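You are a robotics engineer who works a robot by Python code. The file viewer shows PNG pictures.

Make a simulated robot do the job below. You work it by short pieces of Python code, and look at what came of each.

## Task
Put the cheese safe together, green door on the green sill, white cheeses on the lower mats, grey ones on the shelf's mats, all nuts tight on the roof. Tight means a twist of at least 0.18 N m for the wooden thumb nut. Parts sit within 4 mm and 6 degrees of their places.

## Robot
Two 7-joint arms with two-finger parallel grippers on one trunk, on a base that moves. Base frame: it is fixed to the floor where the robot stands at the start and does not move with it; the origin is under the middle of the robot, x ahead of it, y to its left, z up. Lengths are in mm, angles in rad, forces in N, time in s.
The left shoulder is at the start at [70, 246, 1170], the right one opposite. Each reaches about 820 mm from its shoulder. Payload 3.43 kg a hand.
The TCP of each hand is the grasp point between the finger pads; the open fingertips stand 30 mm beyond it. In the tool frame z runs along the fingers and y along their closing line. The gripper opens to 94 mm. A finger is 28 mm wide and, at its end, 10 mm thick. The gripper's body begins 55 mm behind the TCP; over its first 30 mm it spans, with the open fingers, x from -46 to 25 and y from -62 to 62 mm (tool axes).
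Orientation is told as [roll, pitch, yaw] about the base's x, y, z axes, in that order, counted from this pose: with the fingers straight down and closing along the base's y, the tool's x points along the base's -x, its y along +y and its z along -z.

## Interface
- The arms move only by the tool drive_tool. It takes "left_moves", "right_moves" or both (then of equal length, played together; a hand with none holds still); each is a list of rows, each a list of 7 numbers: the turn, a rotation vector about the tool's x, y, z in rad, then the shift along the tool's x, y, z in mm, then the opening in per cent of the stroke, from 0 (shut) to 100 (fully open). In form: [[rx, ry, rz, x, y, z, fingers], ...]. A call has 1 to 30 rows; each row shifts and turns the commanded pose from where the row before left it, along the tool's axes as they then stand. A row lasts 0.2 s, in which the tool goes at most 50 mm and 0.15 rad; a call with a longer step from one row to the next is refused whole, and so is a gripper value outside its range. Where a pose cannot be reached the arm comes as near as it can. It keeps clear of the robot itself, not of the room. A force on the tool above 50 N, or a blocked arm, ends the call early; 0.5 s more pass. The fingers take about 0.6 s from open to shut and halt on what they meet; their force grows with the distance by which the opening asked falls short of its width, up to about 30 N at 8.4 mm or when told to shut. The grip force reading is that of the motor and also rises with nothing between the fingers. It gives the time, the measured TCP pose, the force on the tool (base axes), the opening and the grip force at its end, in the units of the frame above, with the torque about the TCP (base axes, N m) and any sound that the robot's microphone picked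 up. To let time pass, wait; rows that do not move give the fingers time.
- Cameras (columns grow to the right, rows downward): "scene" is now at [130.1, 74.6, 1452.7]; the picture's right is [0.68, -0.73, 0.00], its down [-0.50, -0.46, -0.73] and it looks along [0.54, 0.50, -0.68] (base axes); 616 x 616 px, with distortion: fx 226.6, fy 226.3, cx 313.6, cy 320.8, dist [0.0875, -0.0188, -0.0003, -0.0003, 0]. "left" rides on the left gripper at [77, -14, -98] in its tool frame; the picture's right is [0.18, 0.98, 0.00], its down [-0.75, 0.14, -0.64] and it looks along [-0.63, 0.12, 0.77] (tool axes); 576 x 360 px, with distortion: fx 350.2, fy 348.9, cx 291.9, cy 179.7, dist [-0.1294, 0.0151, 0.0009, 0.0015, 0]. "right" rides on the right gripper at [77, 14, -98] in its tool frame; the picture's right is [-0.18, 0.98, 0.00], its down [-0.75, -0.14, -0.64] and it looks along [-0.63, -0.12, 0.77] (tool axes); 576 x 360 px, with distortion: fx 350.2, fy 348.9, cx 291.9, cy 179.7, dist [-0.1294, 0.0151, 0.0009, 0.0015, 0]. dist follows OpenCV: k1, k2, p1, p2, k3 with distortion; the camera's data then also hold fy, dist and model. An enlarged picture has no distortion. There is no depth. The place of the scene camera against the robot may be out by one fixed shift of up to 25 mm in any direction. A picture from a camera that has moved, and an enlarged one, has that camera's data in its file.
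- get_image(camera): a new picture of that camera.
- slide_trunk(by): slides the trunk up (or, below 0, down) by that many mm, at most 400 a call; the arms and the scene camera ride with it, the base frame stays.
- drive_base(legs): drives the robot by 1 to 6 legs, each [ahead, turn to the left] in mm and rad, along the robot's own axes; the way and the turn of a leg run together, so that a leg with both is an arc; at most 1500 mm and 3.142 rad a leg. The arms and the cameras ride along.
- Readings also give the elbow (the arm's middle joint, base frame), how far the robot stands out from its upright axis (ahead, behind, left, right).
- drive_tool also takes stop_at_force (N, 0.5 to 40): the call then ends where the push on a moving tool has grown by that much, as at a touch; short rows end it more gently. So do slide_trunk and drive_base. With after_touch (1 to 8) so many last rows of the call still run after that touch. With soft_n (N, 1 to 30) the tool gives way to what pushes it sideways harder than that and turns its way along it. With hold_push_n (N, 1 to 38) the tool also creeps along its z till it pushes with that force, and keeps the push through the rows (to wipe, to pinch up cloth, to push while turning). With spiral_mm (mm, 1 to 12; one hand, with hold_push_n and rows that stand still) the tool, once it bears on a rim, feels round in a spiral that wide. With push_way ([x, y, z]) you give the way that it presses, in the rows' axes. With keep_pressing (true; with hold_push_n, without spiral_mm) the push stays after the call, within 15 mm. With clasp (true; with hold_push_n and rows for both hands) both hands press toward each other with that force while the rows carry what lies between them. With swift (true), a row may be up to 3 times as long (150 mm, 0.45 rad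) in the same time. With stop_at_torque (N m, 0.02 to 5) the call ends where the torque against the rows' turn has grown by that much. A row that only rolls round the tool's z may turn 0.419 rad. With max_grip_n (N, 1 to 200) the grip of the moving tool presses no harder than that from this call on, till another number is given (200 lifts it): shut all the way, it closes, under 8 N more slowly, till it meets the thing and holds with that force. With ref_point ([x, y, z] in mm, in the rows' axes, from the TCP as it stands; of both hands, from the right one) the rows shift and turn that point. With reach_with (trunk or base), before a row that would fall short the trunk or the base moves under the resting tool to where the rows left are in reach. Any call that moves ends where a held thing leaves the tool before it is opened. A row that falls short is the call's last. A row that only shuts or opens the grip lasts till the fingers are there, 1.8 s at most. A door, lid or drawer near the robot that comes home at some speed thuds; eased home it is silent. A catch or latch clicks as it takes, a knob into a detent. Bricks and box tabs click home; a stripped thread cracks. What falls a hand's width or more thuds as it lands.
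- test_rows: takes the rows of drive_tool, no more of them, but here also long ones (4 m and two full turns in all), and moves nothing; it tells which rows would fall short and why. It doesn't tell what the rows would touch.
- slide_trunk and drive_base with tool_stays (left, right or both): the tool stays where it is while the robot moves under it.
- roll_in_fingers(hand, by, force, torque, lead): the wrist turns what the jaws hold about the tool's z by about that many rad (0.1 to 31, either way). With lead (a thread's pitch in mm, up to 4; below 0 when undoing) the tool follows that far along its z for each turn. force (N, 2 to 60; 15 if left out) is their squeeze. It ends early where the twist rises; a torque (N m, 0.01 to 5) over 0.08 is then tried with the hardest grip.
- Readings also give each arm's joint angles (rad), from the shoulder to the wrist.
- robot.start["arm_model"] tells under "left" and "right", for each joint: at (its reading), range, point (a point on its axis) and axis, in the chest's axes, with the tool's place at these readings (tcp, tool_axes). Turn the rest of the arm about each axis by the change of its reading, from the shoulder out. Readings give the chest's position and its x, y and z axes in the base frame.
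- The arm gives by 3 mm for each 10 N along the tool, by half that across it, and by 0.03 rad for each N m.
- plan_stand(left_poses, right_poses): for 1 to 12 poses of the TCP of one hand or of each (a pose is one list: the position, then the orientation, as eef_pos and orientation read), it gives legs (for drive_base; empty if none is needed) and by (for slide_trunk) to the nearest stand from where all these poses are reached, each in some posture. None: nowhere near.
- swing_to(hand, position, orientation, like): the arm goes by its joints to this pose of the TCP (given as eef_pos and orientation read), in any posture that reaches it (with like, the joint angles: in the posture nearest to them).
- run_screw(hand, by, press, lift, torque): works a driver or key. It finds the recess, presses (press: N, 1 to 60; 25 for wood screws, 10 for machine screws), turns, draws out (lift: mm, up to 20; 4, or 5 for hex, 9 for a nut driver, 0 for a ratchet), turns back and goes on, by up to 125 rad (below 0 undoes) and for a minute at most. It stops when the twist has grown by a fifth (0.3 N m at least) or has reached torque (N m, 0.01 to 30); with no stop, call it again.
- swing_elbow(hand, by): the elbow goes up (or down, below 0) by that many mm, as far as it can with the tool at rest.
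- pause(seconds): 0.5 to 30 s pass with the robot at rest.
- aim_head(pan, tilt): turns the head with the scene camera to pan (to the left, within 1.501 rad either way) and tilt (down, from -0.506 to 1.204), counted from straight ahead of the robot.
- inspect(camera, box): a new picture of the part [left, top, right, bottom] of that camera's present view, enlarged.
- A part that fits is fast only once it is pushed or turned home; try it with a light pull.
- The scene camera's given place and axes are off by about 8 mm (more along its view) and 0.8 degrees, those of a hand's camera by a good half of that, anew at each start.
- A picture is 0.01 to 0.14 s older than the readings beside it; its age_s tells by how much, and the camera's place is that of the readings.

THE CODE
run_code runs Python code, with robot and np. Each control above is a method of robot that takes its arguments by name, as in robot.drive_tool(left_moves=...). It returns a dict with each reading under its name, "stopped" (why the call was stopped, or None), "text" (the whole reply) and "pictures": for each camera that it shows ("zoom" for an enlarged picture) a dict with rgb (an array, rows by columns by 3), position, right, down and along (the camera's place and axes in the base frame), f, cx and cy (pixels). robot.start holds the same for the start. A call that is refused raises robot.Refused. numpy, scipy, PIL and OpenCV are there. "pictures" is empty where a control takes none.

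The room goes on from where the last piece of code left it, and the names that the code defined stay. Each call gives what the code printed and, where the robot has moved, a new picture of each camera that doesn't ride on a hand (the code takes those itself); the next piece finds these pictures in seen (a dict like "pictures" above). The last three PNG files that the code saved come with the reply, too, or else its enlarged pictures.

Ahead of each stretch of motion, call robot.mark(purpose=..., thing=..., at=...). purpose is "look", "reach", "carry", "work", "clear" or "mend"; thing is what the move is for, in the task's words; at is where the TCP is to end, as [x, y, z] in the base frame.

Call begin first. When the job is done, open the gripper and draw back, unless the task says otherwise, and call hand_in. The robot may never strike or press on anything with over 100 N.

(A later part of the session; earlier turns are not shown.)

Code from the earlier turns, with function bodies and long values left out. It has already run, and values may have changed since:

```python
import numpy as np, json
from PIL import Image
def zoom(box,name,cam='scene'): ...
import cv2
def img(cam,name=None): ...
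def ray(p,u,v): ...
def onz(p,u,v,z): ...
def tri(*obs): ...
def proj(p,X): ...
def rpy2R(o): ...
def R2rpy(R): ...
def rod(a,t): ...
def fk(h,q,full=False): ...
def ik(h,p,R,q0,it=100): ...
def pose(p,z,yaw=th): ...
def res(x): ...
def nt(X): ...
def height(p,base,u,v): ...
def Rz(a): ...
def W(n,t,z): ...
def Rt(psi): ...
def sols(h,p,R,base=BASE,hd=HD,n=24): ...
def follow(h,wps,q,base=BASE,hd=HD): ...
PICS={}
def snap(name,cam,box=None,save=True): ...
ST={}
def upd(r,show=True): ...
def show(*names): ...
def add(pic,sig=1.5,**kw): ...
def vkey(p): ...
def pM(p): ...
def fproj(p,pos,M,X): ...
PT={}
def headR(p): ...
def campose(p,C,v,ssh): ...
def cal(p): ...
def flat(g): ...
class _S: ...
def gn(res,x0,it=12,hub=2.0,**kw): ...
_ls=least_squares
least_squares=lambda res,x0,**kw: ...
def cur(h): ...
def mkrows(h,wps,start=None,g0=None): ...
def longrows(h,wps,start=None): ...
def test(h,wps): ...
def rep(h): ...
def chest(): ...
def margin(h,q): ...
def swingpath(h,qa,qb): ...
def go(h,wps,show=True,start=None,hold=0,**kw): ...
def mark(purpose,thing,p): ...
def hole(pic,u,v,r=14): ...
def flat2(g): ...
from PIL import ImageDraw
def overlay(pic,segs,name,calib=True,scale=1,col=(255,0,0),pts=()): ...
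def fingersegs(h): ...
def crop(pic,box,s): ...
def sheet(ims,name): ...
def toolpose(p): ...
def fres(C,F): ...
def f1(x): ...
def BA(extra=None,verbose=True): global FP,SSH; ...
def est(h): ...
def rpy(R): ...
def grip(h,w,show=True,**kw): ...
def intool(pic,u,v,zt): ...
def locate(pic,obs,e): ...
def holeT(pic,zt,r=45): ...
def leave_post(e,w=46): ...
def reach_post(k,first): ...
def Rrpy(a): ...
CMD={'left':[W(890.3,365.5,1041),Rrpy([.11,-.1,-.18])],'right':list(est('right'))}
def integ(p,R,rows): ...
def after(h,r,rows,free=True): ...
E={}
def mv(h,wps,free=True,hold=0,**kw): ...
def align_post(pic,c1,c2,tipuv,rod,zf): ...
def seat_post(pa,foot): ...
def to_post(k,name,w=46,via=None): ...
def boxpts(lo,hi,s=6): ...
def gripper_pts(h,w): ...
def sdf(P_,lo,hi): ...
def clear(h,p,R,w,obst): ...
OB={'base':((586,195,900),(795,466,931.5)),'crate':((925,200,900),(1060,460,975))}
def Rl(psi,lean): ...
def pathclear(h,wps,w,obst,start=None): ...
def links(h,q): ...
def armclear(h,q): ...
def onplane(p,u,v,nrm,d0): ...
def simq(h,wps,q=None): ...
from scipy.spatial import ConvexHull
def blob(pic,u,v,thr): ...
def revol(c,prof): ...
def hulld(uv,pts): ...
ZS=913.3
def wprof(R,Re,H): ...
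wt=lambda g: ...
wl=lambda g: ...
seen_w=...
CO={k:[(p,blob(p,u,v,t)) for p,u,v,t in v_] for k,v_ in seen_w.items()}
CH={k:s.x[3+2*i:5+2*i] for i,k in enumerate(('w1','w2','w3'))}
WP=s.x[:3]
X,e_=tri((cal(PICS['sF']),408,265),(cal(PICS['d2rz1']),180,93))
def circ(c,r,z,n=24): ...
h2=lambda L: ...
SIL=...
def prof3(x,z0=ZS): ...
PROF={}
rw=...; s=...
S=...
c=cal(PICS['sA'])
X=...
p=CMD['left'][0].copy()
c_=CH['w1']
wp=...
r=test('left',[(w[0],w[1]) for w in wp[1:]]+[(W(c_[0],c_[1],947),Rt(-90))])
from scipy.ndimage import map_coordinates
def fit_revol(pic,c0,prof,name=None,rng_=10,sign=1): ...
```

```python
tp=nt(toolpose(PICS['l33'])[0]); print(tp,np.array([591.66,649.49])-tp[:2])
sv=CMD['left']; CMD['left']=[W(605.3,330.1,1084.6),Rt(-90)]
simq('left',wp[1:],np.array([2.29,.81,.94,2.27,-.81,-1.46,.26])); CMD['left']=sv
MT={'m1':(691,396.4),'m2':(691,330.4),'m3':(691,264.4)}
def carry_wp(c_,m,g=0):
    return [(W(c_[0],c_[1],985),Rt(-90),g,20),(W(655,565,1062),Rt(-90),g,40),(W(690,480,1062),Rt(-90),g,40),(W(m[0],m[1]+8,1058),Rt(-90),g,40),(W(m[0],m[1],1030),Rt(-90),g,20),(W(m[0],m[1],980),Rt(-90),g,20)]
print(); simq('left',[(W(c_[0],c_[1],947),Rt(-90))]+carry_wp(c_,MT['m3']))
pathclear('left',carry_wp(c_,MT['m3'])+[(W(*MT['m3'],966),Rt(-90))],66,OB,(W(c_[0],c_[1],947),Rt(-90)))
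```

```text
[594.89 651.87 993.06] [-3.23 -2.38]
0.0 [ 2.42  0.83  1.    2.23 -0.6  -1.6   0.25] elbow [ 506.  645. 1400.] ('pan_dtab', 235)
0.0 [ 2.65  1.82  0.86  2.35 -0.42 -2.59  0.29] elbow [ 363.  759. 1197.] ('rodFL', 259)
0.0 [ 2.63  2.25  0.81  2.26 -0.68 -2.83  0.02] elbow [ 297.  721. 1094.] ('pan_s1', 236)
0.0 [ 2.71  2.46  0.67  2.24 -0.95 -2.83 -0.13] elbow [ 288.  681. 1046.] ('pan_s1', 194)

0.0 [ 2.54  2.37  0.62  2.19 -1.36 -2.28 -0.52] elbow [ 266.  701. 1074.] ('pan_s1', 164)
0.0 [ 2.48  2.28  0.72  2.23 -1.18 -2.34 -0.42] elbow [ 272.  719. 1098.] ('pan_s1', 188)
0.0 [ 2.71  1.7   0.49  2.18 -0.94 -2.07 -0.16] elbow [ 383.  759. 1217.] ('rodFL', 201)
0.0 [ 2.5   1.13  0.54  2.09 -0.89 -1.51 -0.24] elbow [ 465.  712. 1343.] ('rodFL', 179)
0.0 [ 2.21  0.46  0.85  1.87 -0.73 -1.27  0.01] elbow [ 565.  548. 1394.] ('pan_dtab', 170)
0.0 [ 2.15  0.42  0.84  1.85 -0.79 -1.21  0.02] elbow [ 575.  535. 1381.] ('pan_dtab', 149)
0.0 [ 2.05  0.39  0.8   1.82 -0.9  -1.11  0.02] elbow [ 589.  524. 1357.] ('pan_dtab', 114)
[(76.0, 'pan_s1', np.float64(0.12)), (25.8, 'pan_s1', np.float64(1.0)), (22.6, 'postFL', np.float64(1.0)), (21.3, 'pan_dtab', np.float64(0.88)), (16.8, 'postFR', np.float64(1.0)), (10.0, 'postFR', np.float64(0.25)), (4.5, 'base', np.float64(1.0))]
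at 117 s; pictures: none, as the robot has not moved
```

```python
def in_hand(pic,prof,c0,z0):
    """cheese's place against the tool, from a hand picture"""
    tp=nt(toolpose(PICS[pic])[0]); c1,m,n_=fit_revol(pic,tp[:2]+c0,prof3(prof,tp[2]-z0),'o1',rng_=9,sign=0); return c1-tp[:2],m,n_
pg=W(590.8,649.5,947)
mv('left',[(pg,Rt(-90),70,17)])
snap('l34','left',save=False); print(fit_revol('l34',c_,prof3(PROF['w']),'o2'),nt(toolpose(PICS['l34'])[0]))
grip('left',0,max_grip_n=10); E['left']=est('left'); zb=E['left'][0][2]-ZS; print(zb)
snap('l35','left')
```

```text
left t 117.9 est [591.37 648.28 945.77] [  0.07  -0.01 -90.05] cmd [590.91 649.26 946.75] [  0.01  -0.   -90.01] w 69.8 gf 0.1 F [0.13 0.38 0.3 ] Tq [-0.    0.03 -0.02] q [ 2.47  2.31  0.64  2.2  -1.36 -2.18 -0.53]
(array([591.51, 649.41]), np.float64(1.0477051059789915), 71) [592.12 647.62 944.94]
left t 119.7 ntz [590.48 649.42 946.6 ] rpy deg [  0.11   0.   -90.08] w 50.5 gf 8.9 F [-0.25 -0.44 -0.9 ] Tq [0.02 0.03 0.  ] q [ 2.46  2.31  0.64  2.2  -1.36 -2.18 -0.54] stop: None
32.4472567269579
at 120 s; pictures: scene, o2.png, l35.png
```

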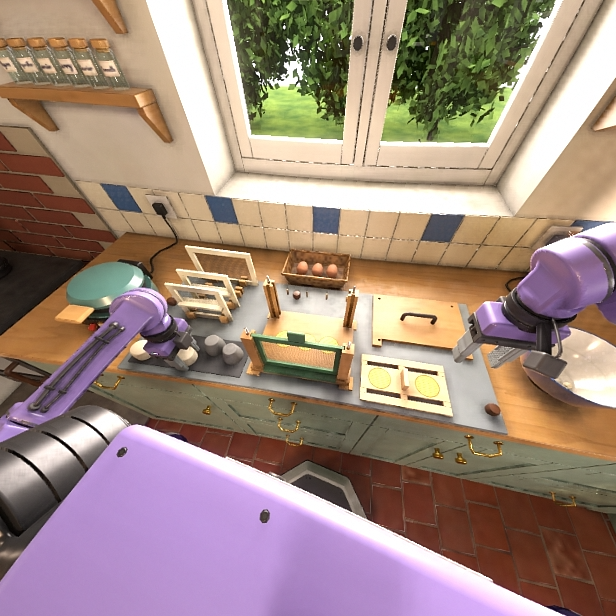

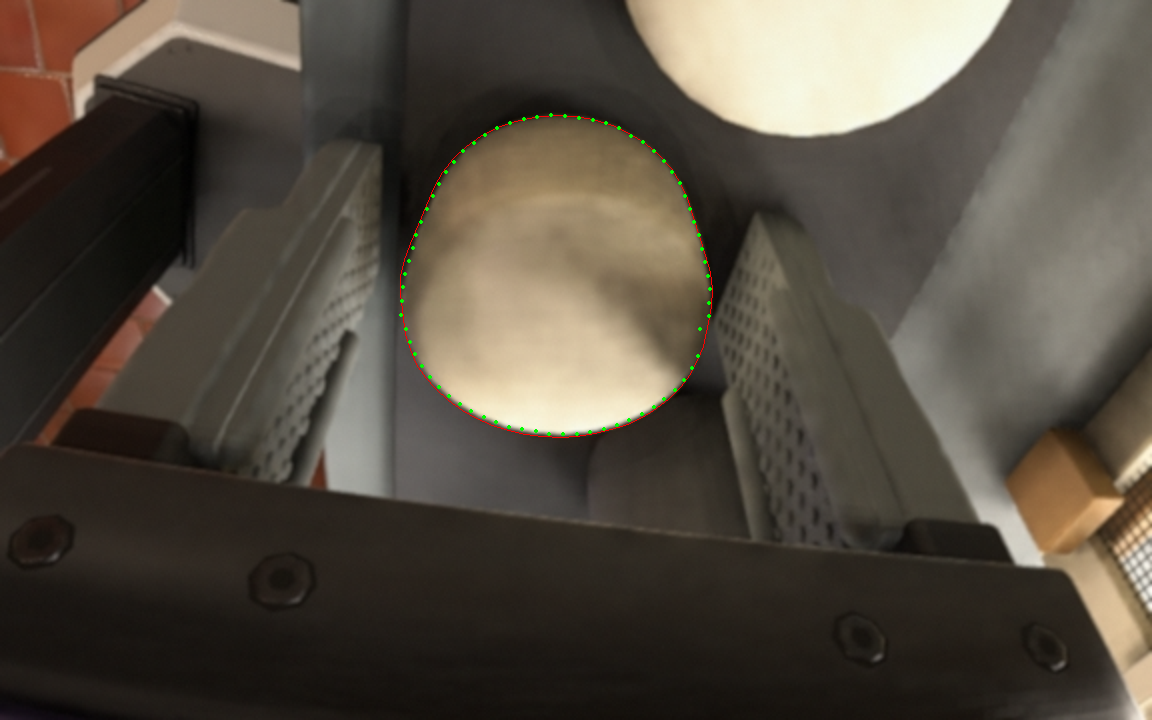

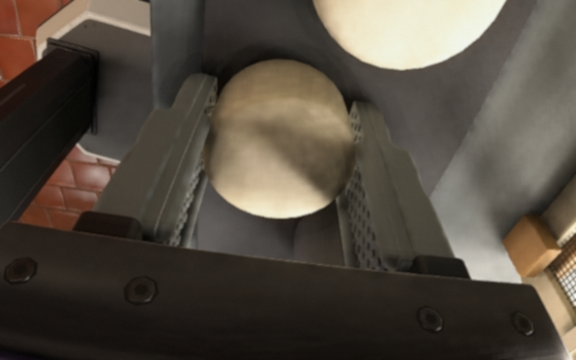

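```python
def arm(h='left'):
    q=np.array(ST[h+'_joint angles']); print('elbow',nt(np.array(ST[h+'_elbow'])),armclear(h,q)); return q
m=np.array(MT['m3'])-[0,1.3]
wp=carry_wp(nt(CMD['left'][0]),m)
mark('carry','white cheese',W(m[0],m[1],965))
mv('left',wp[:3]); q=arm(); q=simq('left',wp[3:]+[(W(m[0],m[1],964),Rt(-90))])
assert armclear('left',q)[1]>90
mv('left',wp[3:]); arm()
snap('l36','left'); snap('s36','scene',[290,300,370,380])
```

```text
left t 122.1 est [ 690.46  480.17 1059.2 ] [ -0.15   0.15 -89.96] cmd [ 690.09  480.03 1061.44] [ -0.03   0.03 -89.99] w 50.4 gf 8.2 F [0.09 0.28 0.  ] Tq [-0.01 -0.01  0.01] q [ 2.43  1.16  0.62  2.08 -0.91 -1.56 -0.21]
elbow [ 464.54  715.65 1333.4 ] ('rodFL', 178)
0.0 [ 2.17  0.49  0.89  1.86 -0.76 -1.31  0.04] elbow [ 568.  552. 1385.] ('pan_dtab', 171)
0.0 [ 2.11  0.45  0.88  1.84 -0.82 -1.25  0.05] elbow [ 578.  540. 1372.] ('pan_dtab', 150)
0.0 [ 2.01  0.41  0.84  1.81 -0.93 -1.15  0.05] elbow [ 591.  529. 1348.] ('pan_dtab', 114)
0.0 [ 1.98  0.4   0.83  1.8  -0.97 -1.12  0.05] elbow [ 594.  526. 1340.] ('pan_dtab', 103)
left t 124.9 est [690.04 262.   980.42] [ -0.    -0.02 -90.15] cmd [690.81 262.88 980.08] [ -0.    -0.   -90.03] w 50.4 gf 8.3 F [-0.13  1.2  -0.6 ] Tq [0.   0.   0.01] q [ 2.01  0.41  0.84  1.81 -0.94 -1.15  0.06]
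elbow [ 591.65  531.31 1347.2 ] ('pan_dtab', 113)
at 125 s; pictures: scene, l36.png, s36.png
```

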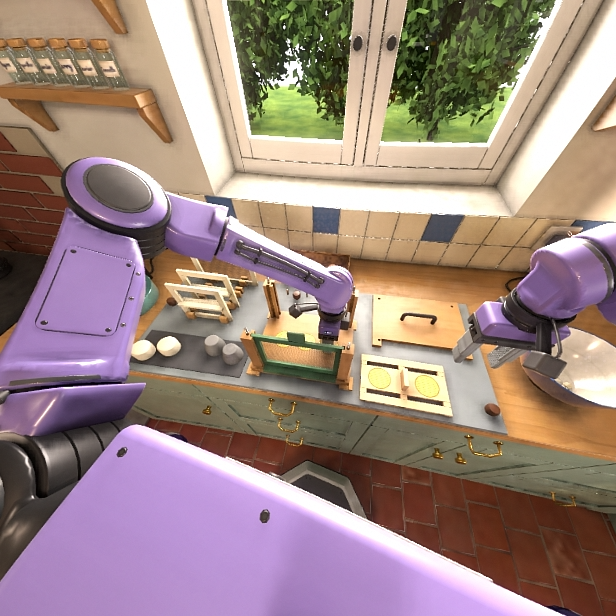

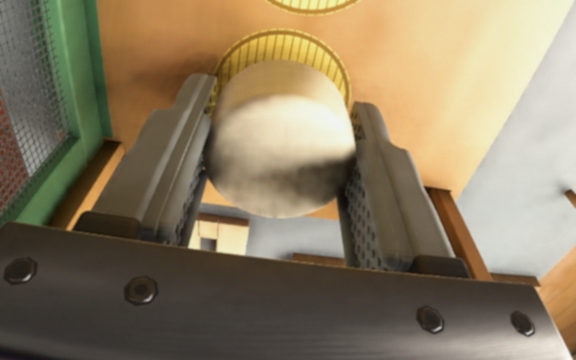

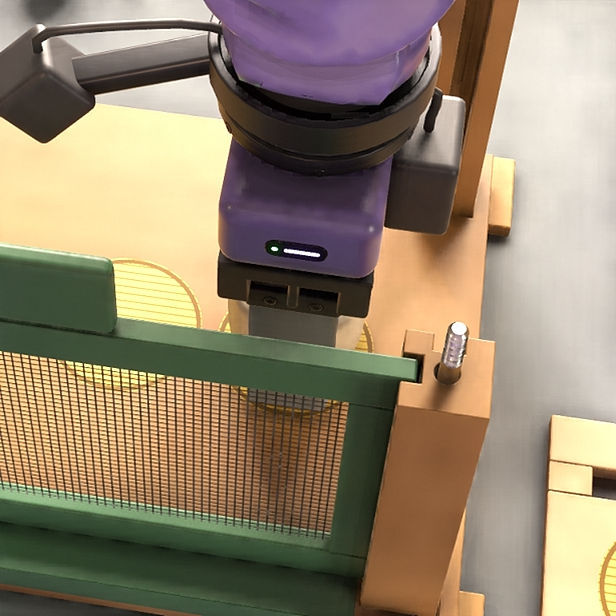

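```python
def fit_ring(pic,c0,z,Rr=28.5,arc=(-65,65),toward=None):
    """centre of a mat from its dark rim, seen on the camera's side"""
    P_=PICS[pic]; c=cal(P_); g=cv2.GaussianBlur(P_['rgb'].astype(np.float32),(0,0),.7)[...,1]; c0=np.array(c0,float)
    d=nt(c['position'])[:2]-c0; a0=np.arctan2(d[1],d[0]); pts_=[]
    for a in a0+np.radians(np.linspace(*arc,27)):
        rr=np.arange(Rr-4,Rr+4,.1); X=np.array([W(c0[0]+r_*np.cos(a),c0[1]+r_*np.sin(a),z) for r_ in rr]); L=proj(c,X)
        if L.min()<1 or L[:,0].max()>g.shape[1]-2 or L[:,1].max()>g.shape[0]-2: continue
        v=map_coordinates(g,[L[:,1],L[:,0]],order=1); sc=(v[:-24]+v[24:])/2-v[12:-12]; j=sc.argmax()+12; pts_.append(nt(X[j])[:2])
    pts_=np.array(pts_); s=_ls(lambda x:np.linalg.norm(pts_-x,axis=1)-Rr,c0,loss='cauchy',f_scale=.3)
    return s.x,np.median(np.abs(s.fun)),len(pts_)
def place_err(pic,m,prof,zb,zs):
    tp=nt(toolpose(PICS[pic])[0]); off,e1,n1=in_hand(pic,prof,[0,1],zb); mc,e2,n2=fit_ring(pic,m,zs)
    print('in hand',off,round(e1,2),'mat seen',mc,round(e2,2),n2,'tool',tp); return mc-(tp[:2]+off)
d=place_err('l36',MT['m3'],PROF['w'],zb,932.2); print(d)
```

```text
in hand [-0.22  1.02] 0.53 mat seen [689.78 261.78] 0.07 27 tool [690.29 261.61 980.33]
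[-0.3  -0.86]
at 125 s; pictures: o1.png
```

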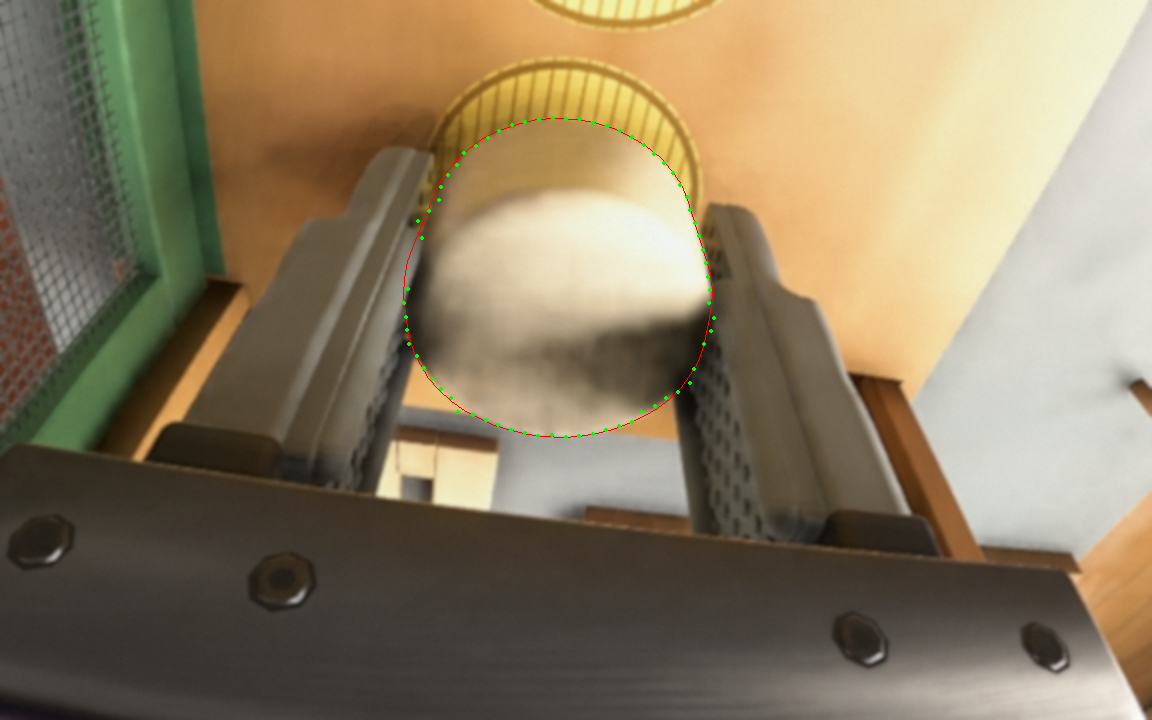

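```python
def set_down(d,zend,f=3):
    p=CMD['left'][0]+W(d[0],d[1],0); R=CMD['left'][1]
    r=mv('left',[([p[0],p[1],zend+4],R,0,5),([p[0],p[1],zend-4],R,0,2)],free=False,stop_at_force=f)
    return bool(r['stopped']) and abs(E['left'][0][2]-zend)<3
def to_cheese(k,name,w=72,zh=995,zout=1060):
    p=nt(CMD['left'][0]); c_=CH[k]
    wp=[(W(*p),Rt(-90),64,10,2),(W(p[0],p[1],p[2]+42),Rt(-90),66,21),(W(p[0],max(p[1]+10,300),zout),Rt(-90),66,35),(W(690,480,zout+2),Rt(-90),w,48),(W(640,590,zout+2),Rt(-90),w,48),(W(c_[0],c_[1],zh+30),Rt(-90),w,45),(W(c_[0],c_[1],zh),Rt(-90),w,20)]
    pathclear('left',wp[1:],w,OB)
    mark('reach',name,W(c_[0],c_[1],947)); mv('left',wp); arm()
ok=set_down([0,-.2],932+zb); print(ok)
if ok:
    snap('l37','left',save=False)
    r=test('left',[(W(690,480,1062),Rt(-90)),(W(640,590,1062),Rt(-90)),(W(*CH['w2'],1025),Rt(-90)),(W(*CH['w2'],946),Rt(-90))]); assert 'every row' in r['text']
    to_cheese('w2','white cheese')
    snap('l38','left',save=False); print(fit_revol('l38',CH['w2'],prof3(PROF['w']),'o1'),CH['w2'],nt(toolpose(PICS['l38'])[0]))
    snap('s38','scene',[300,318,356,374])
```

```text
left t 127.0 est [690.15 263.56 962.76] [  0.01   0.03 -90.1 ] cmd [690.81 262.68 962.75] [ -0.    -0.   -90.03] w 50.4 gf 8.3 F [ 0.38 -0.44  0.5 ] Tq [-0.03  0.05 -0.03] q [ 1.98  0.4   0.83  1.8  -0.97 -1.11  0.06]
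   ["stopped in row 7 (left hand): the force on the tool changed by as much as was asked; the commanded pose now lies on the row's line, as far along as the tool got"]
True
every row is in reach
[(6.5, 'base', np.float64(0.12)), (9.8, 'postFR', np.float64(0.12)), (18.4, 'postFL', np.float64(0.88)), (24.6, 'postFL', np.float64(0.12)), (40.3, 'pan_s1', np.float64(0.12)), (54.1, 'pan_s1', np.float64(1.0))]
left t 131.4 est [613.65 715.18 996.1 ] [ -0.22  -0.01 -90.  ] cmd [613.85 713.4  995.22] [ -0.04  -0.   -90.  ] w 72.2 gf 0.1 F [ 0.32  0.   -0.1 ] Tq [0.   0.   0.02] q [ 2.52  2.22  0.79  2.03 -1.16 -2.33 -0.58]
elbow [ 287.01  729.71 1109.7 ] ('pan_s1', 181)
(array([611.97, 712.12]), np.float64(0.3741744901576496), 72) [613.9  712.95] [613.72 715.29 995.2 ]
at 131 s; pictures: scene, o1.png, s38.png
```

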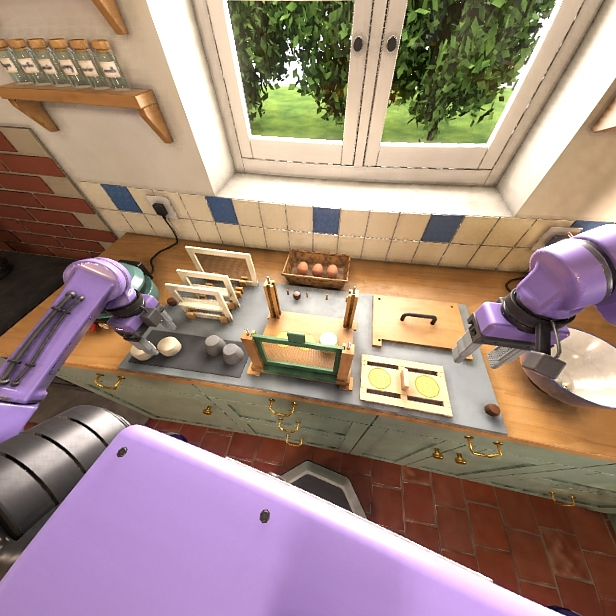

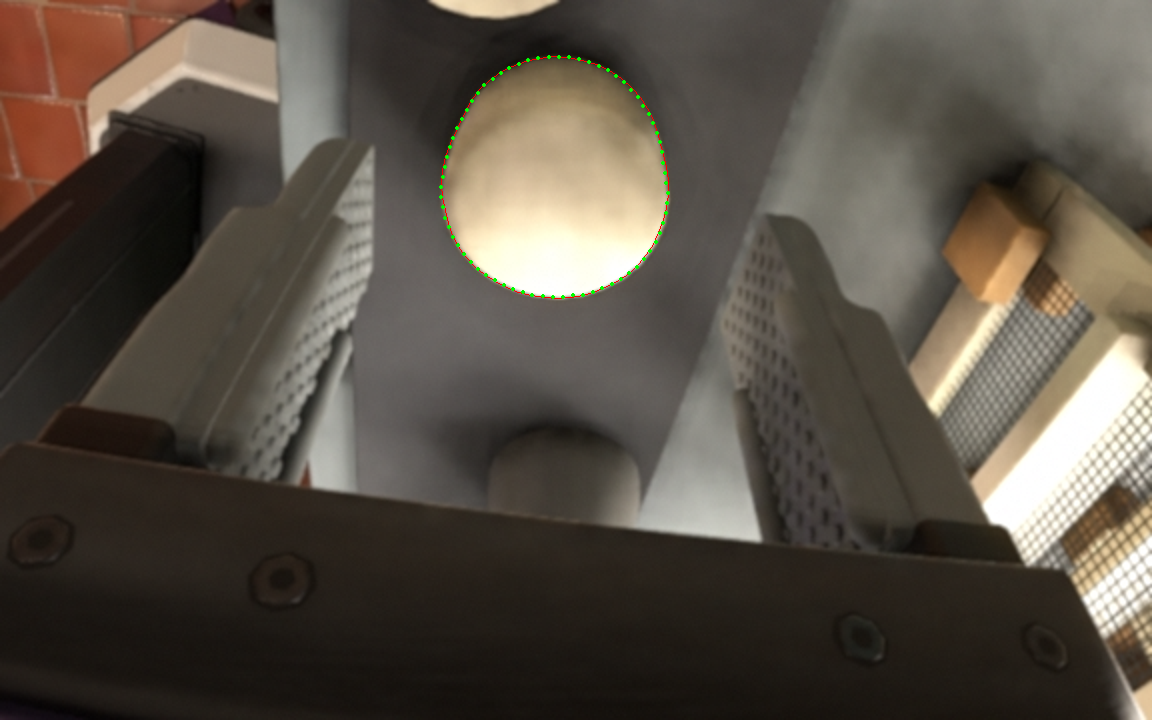

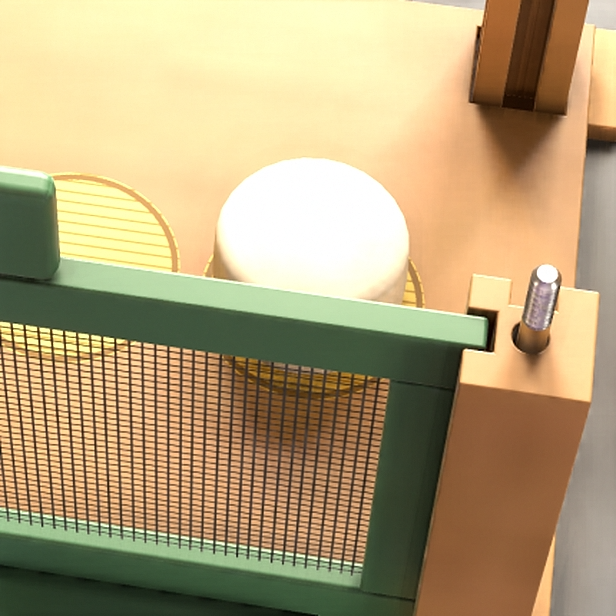

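```python
c=cal(PICS['s38']); sil=np.array([(215,250),(220,210),(245,178),(280,161),(312,157),(350,165),(385,190),(405,225),(409,260),(404,295),(215,275)],float)
s=_ls(lambda x:hulld(proj(c,revol(x,prof3(PROF['w'],931.8))),sil),MT['m3']); print('cheese',s.x,'mat by scene',np.array([nt(onz(c,*uv,932)) for uv in [(425,305),(203,275),(305,397)]]))
def fetch(k,tgt,m,name,zg=947,prof='w'):
    global zb
    pg=W(tgt[0],tgt[1],zg)
    mv('left',[(pg,Rt(-90),70,17)])
    grip('left',0,max_grip_n=10); E['left']=est('left'); zb=E['left'][0][2]-ZS
    assert 44<ST['left_grip_width']<58
    wp=carry_wp(nt(CMD['left'][0]),m); pathclear('left',wp,52,OB)
    q=simq('left',wp+[(W(m[0],m[1],963),Rt(-90))]); assert armclear('left',q)[1]>90
    mark('carry',name,W(m[0],m[1],964)); mv('left',wp); arm()
fetch('w2',(612.3,711.3),np.array(MT['m2'])-[0,.6],'white cheese')
snap('l39','left',save=False); d=place_err('l39',MT['m2'],PROF['w'],zb,932.0); print(d,zb)
```

```text
cheese [690.44 265.33] mat by scene [[694.46 234.17 932.  ]
 [693.83 293.86 932.  ]
 [661.81 261.96 932.  ]]
left t 133.0 est [610.81 714.13 947.39] [  0.21   0.09 -90.02] cmd [612.   711.87 947.08] [  0.04   0.02 -90.  ] w 69.7 gf 0.5 F [ 0.25 -0.19  0.3 ] Tq [ 0.01 -0.01  0.  ] q [ 2.52  2.29  0.7   2.   -1.35 -2.17 -0.72]
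left t 134.8 ntz [610.36 714.57 947.6 ] rpy deg [  0.17   0.11 -89.96] w 49.9 gf 8.5 F [ 0.32 -0.63  0.6 ] Tq [ 0.03 -0.03  0.02] q [ 2.52  2.28  0.7   2.   -1.35 -2.17 -0.72] stop: None
[(56.0, 'pan_s1', np.float64(0.12)), (32.6, 'pan_s1', np.float64(1.0)), (25.0, 'rodFL', np.float64(0.75)), (21.1, 'pan_dtab', np.float64(1.0)), (18.0, 'pan_dtab', np.float64(0.38)), (18.0, 'pan_dtab', np.float64(0.12))]
0.0 [ 2.48  2.21  0.78  2.03 -1.21 -2.24 -0.63] elbow [ 282.  732. 1115.] ('pan_s1', 173)
0.0 [ 2.56  1.66  0.62  2.18 -0.94 -2.01 -0.19] elbow [ 383.  761. 1229.] ('rodFL', 201)
0.0 [ 2.41  1.17  0.64  2.08 -0.91 -1.57 -0.2 ] elbow [ 465.  717. 1330.] ('rodFL', 179)
0.0 [ 2.22  0.7   0.83  1.98 -0.82 -1.35 -0.02] elbow [ 546.  612. 1377.] ('pan_dtab', 166)
0.0 [ 2.15  0.66  0.82  1.96 -0.89 -1.28 -0.01] elbow [ 558.  601. 1366.] ('pan_dtab', 143)
0.0 [ 2.04  0.63  0.79  1.93 -1.02 -1.18 -0.  ] elbow [ 572.  591. 1344.] ('pan_dtab', 105)
0.0 [ 2.01  0.61  0.78  1.91 -1.06 -1.14 -0.  ] elbow [ 577.  587. 1336.] ('pan_dtab', 95)
left t 139.0 est [689.33 330.3  981.43] [  0.19   0.22 -90.03] cmd [690.67 329.9  980.29] [  0.04   0.04 -90.01] w 49.9 gf 7.9 F [-0.44 -0.06 -0.5 ] Tq [0.01 0.02 0.  ] q [ 2.05  0.64  0.8   1.95 -1.03 -1.2   0.02]
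elbow [ 568.75  595.2  1343.7 ] ('pan_dtab', 104)
in hand [ 0.02 -0.95] 0.66 mat seen [689.31 329.21] 0.04 27 tool [688.89 330.13 980.76]
[0.41 0.03] 34.18595763143162
at 139 s; pictures: scene, o1.png
```

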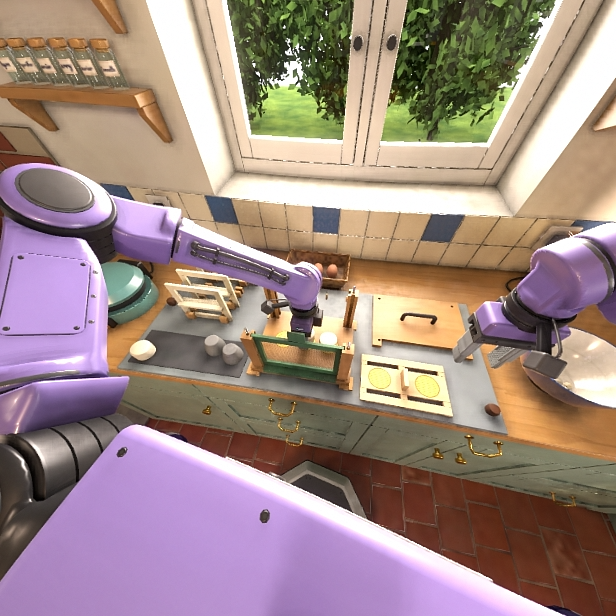

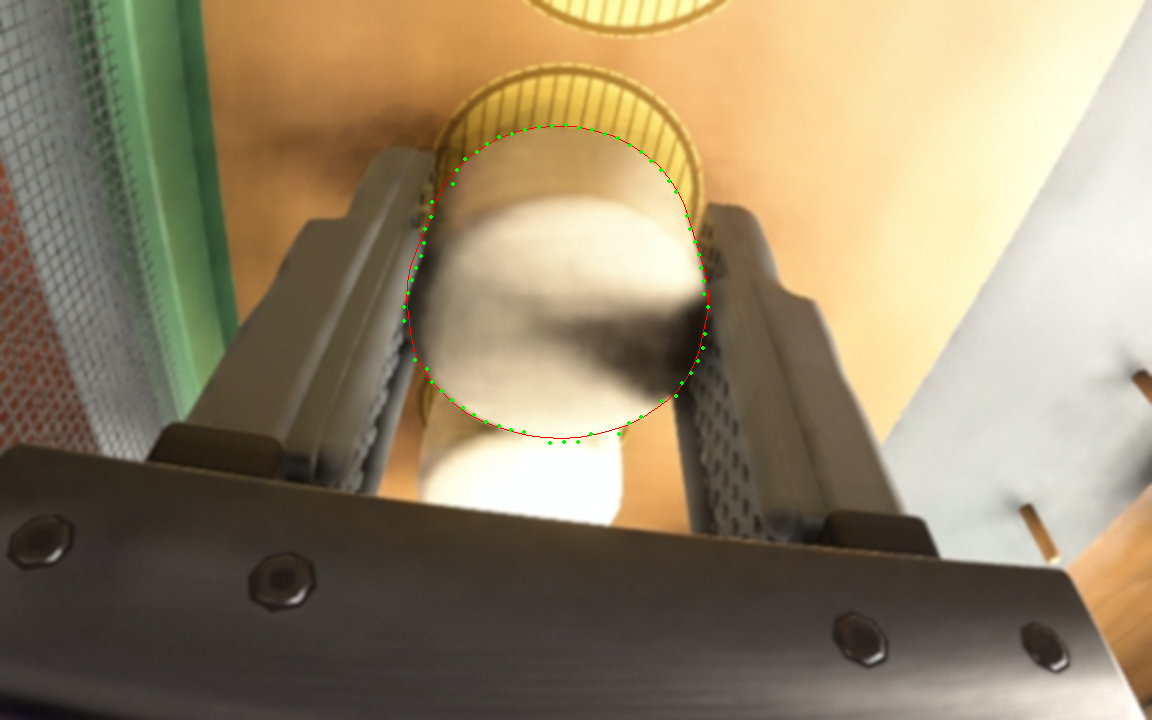

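```python
ok=set_down([.5,0],931+zb); print(ok)
if ok:
    r=test('left',[(W(690,480,1062),Rt(-90)),(W(640,590,1062),Rt(-90)),(W(*CH['w3'],1025),Rt(-90)),(W(*CH['w3'],946),Rt(-90))]); assert 'every row' in r['text']
    to_cheese('w3','white cheese')
    snap('l40','left',save=False); f=fit_revol('l40',CH['w3'],prof3(PROF['w']),'o1'); print(f,CH['w3'],nt(toolpose(PICS['l40'])[0]))
    snap('s40','scene',[275,315,350,375])
```

```text
left t 141.1 est [690.44 330.47 965.09] [  0.23   0.08 -90.07] cmd [691.17 329.9  965.09] [  0.04   0.04 -90.01] w 49.9 gf 8.3 F [ 0.03 -0.54  0.2 ] Tq [-0.03  0.01  0.  ] q [ 2.01  0.62  0.79  1.93 -1.06 -1.16  0.01]
   ["stopped in row 7 (left hand): the force on the tool changed by as much as was asked; the commanded pose now lies on the row's line, as far along as the tool got"]
True
every row is in reach
[(8.8, 'base', np.float64(0.12)), (18.2, 'pan_dtab', np.float64(0.12)), (18.4, 'postFL', np.float64(0.88)), (24.6, 'postFL', np.float64(0.12)), (43.0, 'pan_s1', np.float64(0.12)), (45.9, 'waffle', np.float64(1.0))]
left t 145.7 est [590.73 774.38 993.53] [  0.19  -0.17 -90.01] cmd [591.49 774.45 994.71] [  0.04  -0.03 -90.  ] w 71.4 gf 0.1 F [ 0.7   0.19 -0.5 ] Tq [ 0.02 -0.03  0.01] q [ 2.48  2.29  0.93  1.93 -1.17 -2.37 -0.76]
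elbow [ 267.37  721.38 1101.5 ] ('pan_s1', 198)
(array([590.15, 773.55]), np.float64(0.52452413195833), 72) [591.68 774.47] [590.65 773.51 993.27]
at 146 s; pictures: scene, o1.png, s40.png
```

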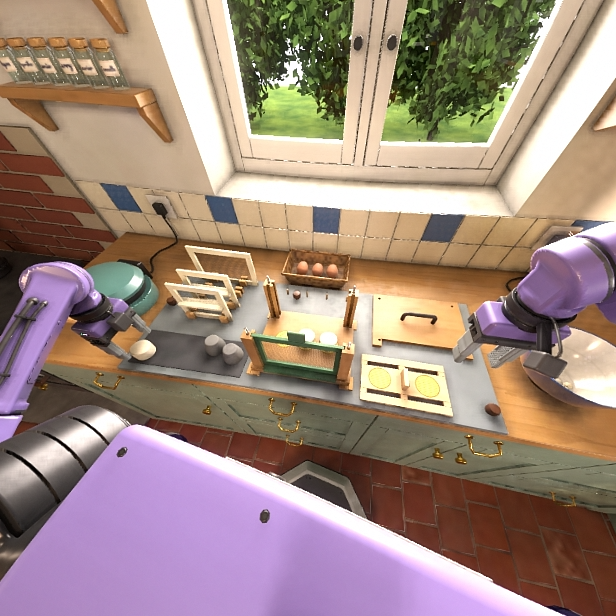

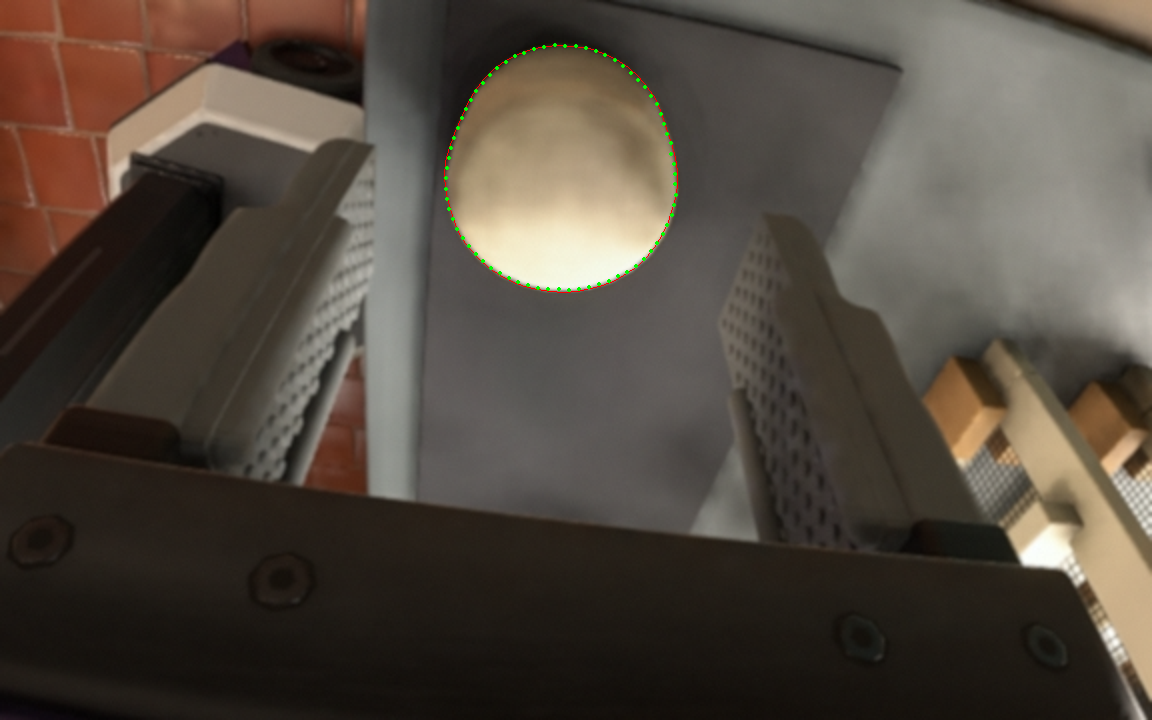

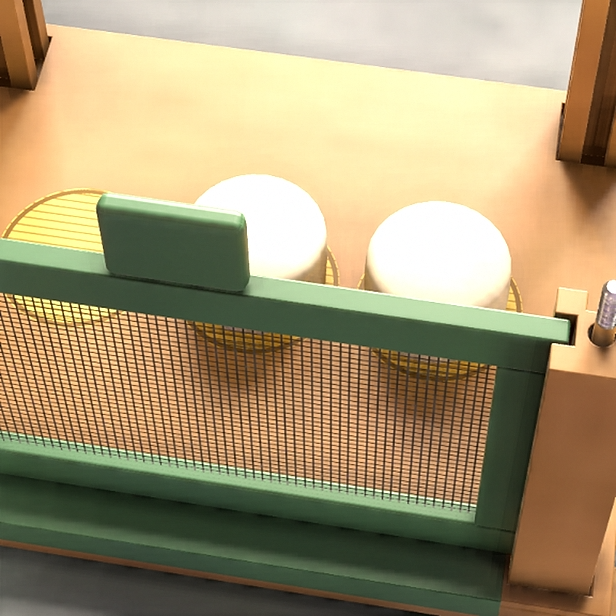

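```python
fetch('w3',(590.9,774.0),np.array(MT['m1'])-[0,.6],'white cheese')
snap('l41','left',save=False); d=place_err('l41',MT['m1'],PROF['w'],zb,932.0); print(d,zb)
```

```text
left t 147.5 est [588.39 772.9  947.33] [ -0.07  -0.09 -89.91] cmd [590.4  773.78 947.07] [ -0.01  -0.02 -89.98] w 74.9 gf 0.1 F [-0.25 -0.13 -0.5 ] Tq [ 0.   -0.02  0.02] q [ 2.48  2.33  0.84  1.9  -1.35 -2.19 -0.91]
left t 149.5 ntz [587.9  772.21 948.  ] rpy deg [ -0.11  -0.06 -89.85] w 50.1 gf 8.5 F [ 0.41 -0.03  0.9 ] Tq [-0.03  0.02 -0.02] q [ 2.47  2.33  0.84  1.9  -1.35 -2.18 -0.91] stop: None
[(11.5, 'waffle', np.float64(0.12)), (32.6, 'pan_s1', np.float64(1.0)), (25.0, 'rodFL', np.float64(0.75)), (21.9, 'pan_dtab', np.float64(1.0)), (18.0, 'pan_dtab', np.float64(0.62)), (13.1, 'postBL', np.float64(0.25))]
0.0 [ 2.42  2.27  0.93  1.93 -1.21 -2.26 -0.82] elbow [ 264.  726. 1111.] ('pan_s1', 192)
0.0 [ 2.43  1.66  0.74  2.18 -0.94 -2.   -0.2 ] elbow [ 383.  761. 1232.] ('rodFL', 201)
0.0 [ 2.33  1.22  0.75  2.09 -0.92 -1.64 -0.17] elbow [ 465.  722. 1315.] ('rodFL', 179)
0.0 [ 2.23  0.96  0.82  2.06 -0.89 -1.48 -0.06] elbow [ 515.  672. 1347.] ('pan_dtab', 174)
0.0 [ 2.16  0.92  0.82  2.04 -0.97 -1.41 -0.06] elbow [ 527.  663. 1339.] ('pan_dtab', 149)
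0.0 [ 2.04  0.89  0.8   2.02 -1.1  -1.29 -0.07] elbow [ 541.  656. 1321.] ('pan_dtab', 114)
0.0 [ 2.    0.88  0.79  2.   -1.15 -1.25 -0.07] elbow [ 546.  652. 1314.] ('rodFL', 104)
left t 153.7 est [690.84 394.5  978.47] [  0.15   0.06 -89.86] cmd [690.97 395.54 979.69] [  0.03   0.01 -89.97] w 50.0 gf 9.3 F [ 0.03  0.73 -0.3 ] Tq [0.03 0.01 0.  ] q [ 2.05  0.88  0.78  2.02 -1.11 -1.26 -0.06]
elbow [ 541.33  653.12 1323.4 ] ('pan_dtab', 111)
in hand [-0.02  1.25] 0.87 mat seen [689.59 394.89] 0.04 27 tool [690.81 394.39 977.44]
[-1.2  -0.75] 34.13257353531799
at 154 s; pictures: scene, o1.png
```

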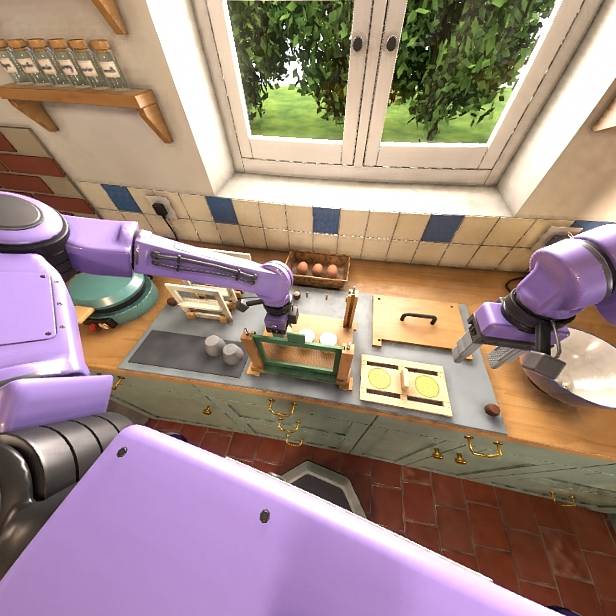

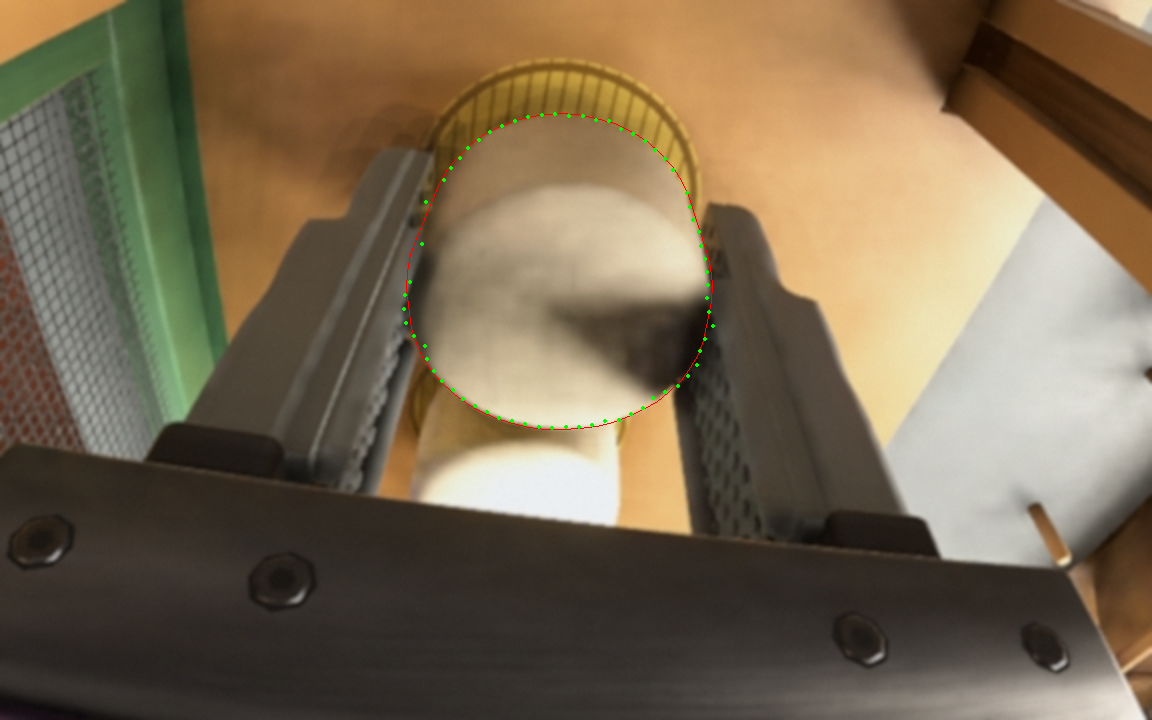

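```python
ok=set_down([-.8,-.6],931+zb); print(ok)
if ok:
    p=nt(CMD['left'][0])
    wp=[(W(*p),Rt(-90),64,10,2),(W(p[0],p[1],p[2]+45),Rt(-90),64,23),(W(691,440,1075),Rt(-90),50,35),(W(700,520,1110),Rt(-90),36,45),(W(745.5,650,1110),Rt(-90),32,45),(W(745.5,661,1095),Rt(-90),32,20)]
    pathclear('left',wp[1:],64,OB)
    mark('reach','left side panel',W(745.5,661,1043)); mv('left',wp); arm()
    snap('l42','left'); snap('s42','scene',[262,312,350,375])
```

```text
left t 155.5 est [690.38 394.32 964.94] [  0.12  -0.01 -89.9 ] cmd [690.17 394.94 964.93] [  0.03   0.01 -89.97] w 50.0 gf 9.2 F [ 0.   -0.63 -0.1 ] Tq [-0.05 -0.03 -0.01] q [ 2.02  0.87  0.78  2.01 -1.14 -1.25 -0.06]
   ["stopped in row 7 (left hand): the force on the tool changed by as much as was asked; the commanded pose now lies on the row's line, as far along as the tool got"]
True
[(9.0, 'base', np.float64(0.12)), (10.4, 'postFL', np.float64(0.12)), (20.5, 'postBL', np.float64(0.38)), (32.0, 'pan_s1', np.float64(0.38)), (17.0, 'pan_s2', np.float64(1.0))]
left t 159.1 est [ 745.96  661.52 1094.17] [ -0.24   0.14 -90.08] cmd [ 745.59  661.1  1094.83] [ -0.05   0.03 -90.02] w 31.6 gf 0.0 F [-0.09 -0.92  0.  ] Tq [-0.04  0.01  0.03] q [ 2.5   1.43  0.66  1.67 -0.84 -1.92 -0.6 ]
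elbow [ 420.51  746.11 1279.3 ] ('pan_s1', 238)
at 159 s; pictures: scene, l42.png, s42.png
```

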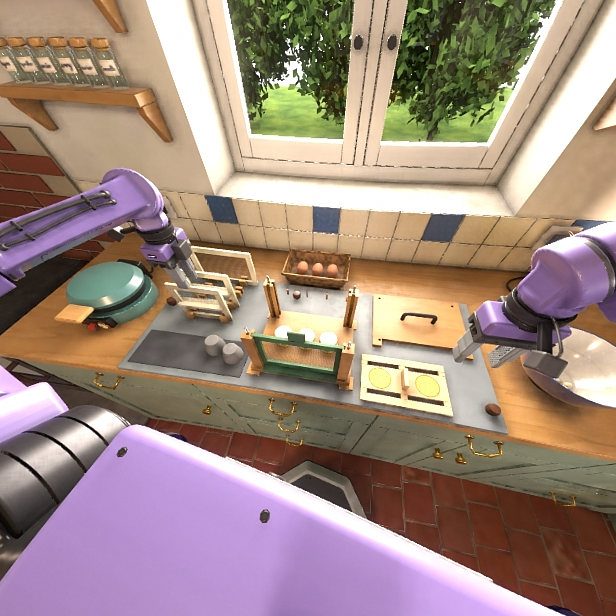

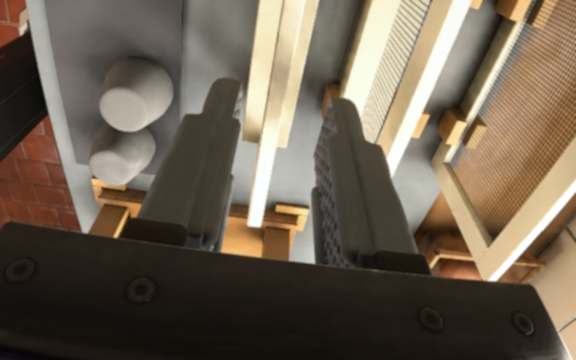

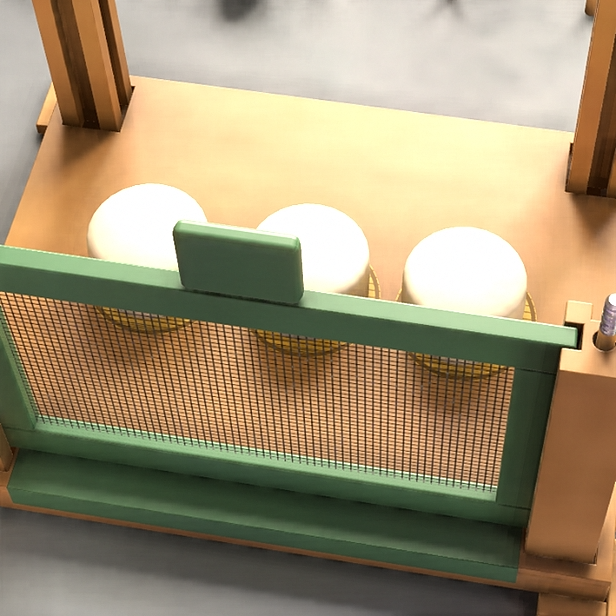

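```python
c=cal(PICS['s42'])
for k,sil in [('m1',[(87,235),(95,210),(118,191),(150,183),(180,189),(202,208),(88,250)]),('m2',[(260,224),(280,210),(310,204),(342,212),(363,233),(370,260),(367,287)]),('m3',[(403,280),(409,255),(432,234),(463,226),(495,234),(519,257),(528,288),(524,312)])]:
    s=_ls(lambda x:hulld(proj(c,revol(x,prof3(PROF['w'],931.8))),np.array(sil,float)),MT[k]); print(k,s.x,s.x-MT[k])
snap('l42a','left',[200,110,340,240]); snap('l42b','left',[230,0,350,75])
```

```text
m1 [690.7  396.44] [-0.3   0.04]
m2 [690.91 329.96] [-0.09 -0.44]
m3 [690.36 265.13] [-0.64  0.73]
at 159 s; pictures: l42a.png, l42b.png
```

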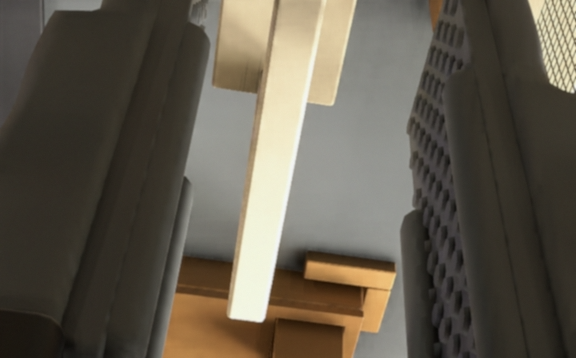

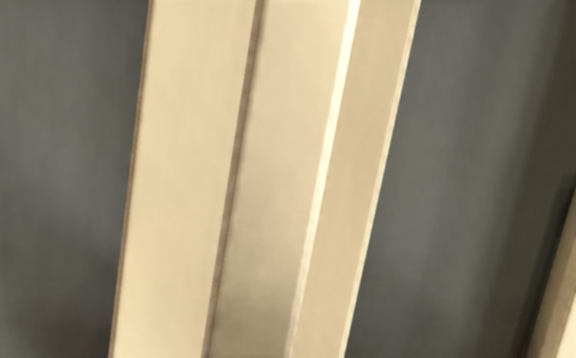

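```python
ca,cb=cal(PICS['l42a']),cal(PICS['l42b']); print('tool',nt(toolpose(PICS['l42a'])[0]))
print([nt(onz(ca,*uv,1048)) for uv in [(227,318),(265,323),(275,0),(326,0)]],[nt(onz(cb,*uv,1048)) for uv in [(256,0),(361,0)]])
print('ledge',[nt(onz(ca,*uv,975.5)) for uv in [(212,87),(333,106)]],[nt(onz(cb,*uv,975.5)) for uv in [(147,0),(421,0)]])
c=cal(PICS['l42']); print('s2',[nt(onz(c,*uv,1048)) for uv in [(451,0),(471,0),(392,178)]],'back',[nt(onz(c,*uv,1048)) for uv in [(482,279),(494,283),(575,158)]])
```

```text
tool [ 746.09  660.59 1092.94]
[array([ 739.89,  581.25, 1048.  ]), array([ 747.84,  581.21, 1048.  ]), array([ 739.5 ,  656.06, 1048.  ]), array([ 747.41,  657.57, 1048.  ])] [array([ 739.28,  701.86, 1048.  ]), array([ 747.41,  703.42, 1048.  ])]
ledge [array([728.02, 588.31, 975.5 ]), array([760.  , 588.33, 975.5 ])] [array([727.3 , 684.44, 975.5 ]), array([759.96, 690.67, 975.5 ])]
s2 [array([ 799.32,  714.8 , 1048.  ]), array([ 806.77,  716.75, 1048.  ]), array([ 807.54,  629.9 , 1048.  ])] back [array([ 905.89,  555.15, 1048.  ]), array([ 918.35,  551.64, 1048.  ]), array([ 899.75,  661.55, 1048.  ])]
at 159 s; pictures: none, as the robot has not moved
```

```python
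pg=W(743.4,660.2,1043.5)
mv('left',[(pg+[0,0,35],Rt(-90),28,18),(pg,Rt(-90),26,18)])
grip('left',0,max_grip_n=200); E['left']=est('left'); zb=E['left'][0][2]-909.3; print(nt(E['left'][0]),zb)
snap('l43','left',save=False)
p=CMD['left'][0].copy()
wp=[(p+[0,0,45],Rt(-90),0,22),(W(735,650,1200),Rt(-90),0,40),(W(715,570,1246),Rt(-55),0,40),(W(692,452,1246),Rt(0),0,40),(W(690.8,445.4,1240),Rt(0),0,20),(W(690.8,445.4,1214),Rt(0),0,13)]
r=test('left',[(w[0],w[1]) for w in wp]+[(W(690.8,445.4,1062),Rt(0))]); assert 'every row' in r['text']
q=simq('left',wp+[(W(690.8,445.4,1062),Rt(0))])
assert 9<ST['left_grip_width']<14
mark('carry','left side panel',W(690.8,445.4,1066)); mv('left',wp); arm()
snap('l44','left'); snap('s44','scene',[215,225,325,365])
```

```text
left t 160.4 est [ 744.29  661.01 1043.49] [  0.01  -0.12 -89.96] cmd [ 743.58  660.36 1043.5 ] [  0.    -0.02 -89.99] w 27.8 gf 0.0 F [ 0.16  0.16 -0.3 ] Tq [-0.01  0.03 -0.02] q [ 2.42  1.44  0.62  1.69 -0.95 -1.74 -0.68]
left t 161.0 ntz [ 743.9  661.4 1044.1] rpy deg [ -0.06  -0.11 -89.91] w 11.7 gf 30.4 F [0.51 1.2  0.3 ] Tq [-0.02 -0.    0.01] q [ 2.42  1.44  0.62  1.69 -0.95 -1.74 -0.68] stop: None
[ 744.57  661.26 1043.57] 134.2733697246308
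every row is in reach
0.0 [ 2.5   1.44  0.65  1.69 -0.86 -1.9  -0.61] elbow [ 420.  749. 1279.] ('pan_s1', 230)
0.0 [ 2.69  1.36  0.7   1.64 -0.55 -2.24 -0.39] elbow [ 422.  743. 1311.] ('rodFL', 320)
0.0 [ 2.84  1.17  0.6   1.76 -0.37 -2.18  0.37] elbow [ 425.  723. 1365.] ('rodFL', 321)
0.0 [ 2.9   0.81  0.5   1.89 -0.27 -1.78  1.29] elbow [ 430.  661. 1447.] ('rodFL', 321)
0.0 [ 2.88  0.8   0.51  1.91 -0.28 -1.76  1.3 ] elbow [ 432.  659. 1447.] ('rodFL', 321)
0.0 [ 2.85  0.83  0.5   1.95 -0.36 -1.69  1.29] elbow [ 438.  664. 1439.] ('rodFL', 319)
0.0 [ 2.55  0.88  0.43  2.08 -0.81 -1.29  1.28] elbow [ 485.  669. 1395.] ('rodFL', 177)
left t 165.8 est [ 691.49  444.07 1214.62] [-0.15 -0.09  0.05] cmd [ 690.94  445.13 1214.12] [-0.03 -0.02  0.01] w 11.7 gf 30.1 F [-0.32  0.32 -0.9 ] Tq [-0.02 -0.03  0.01] q [ 2.69  0.97  0.72  1.95 -0.41 -1.85  1.46]
elbow [ 457.32  686.97 1399.7 ] ('rodFL', 318)
at 166 s; pictures: scene, l44.png, s44.png
```

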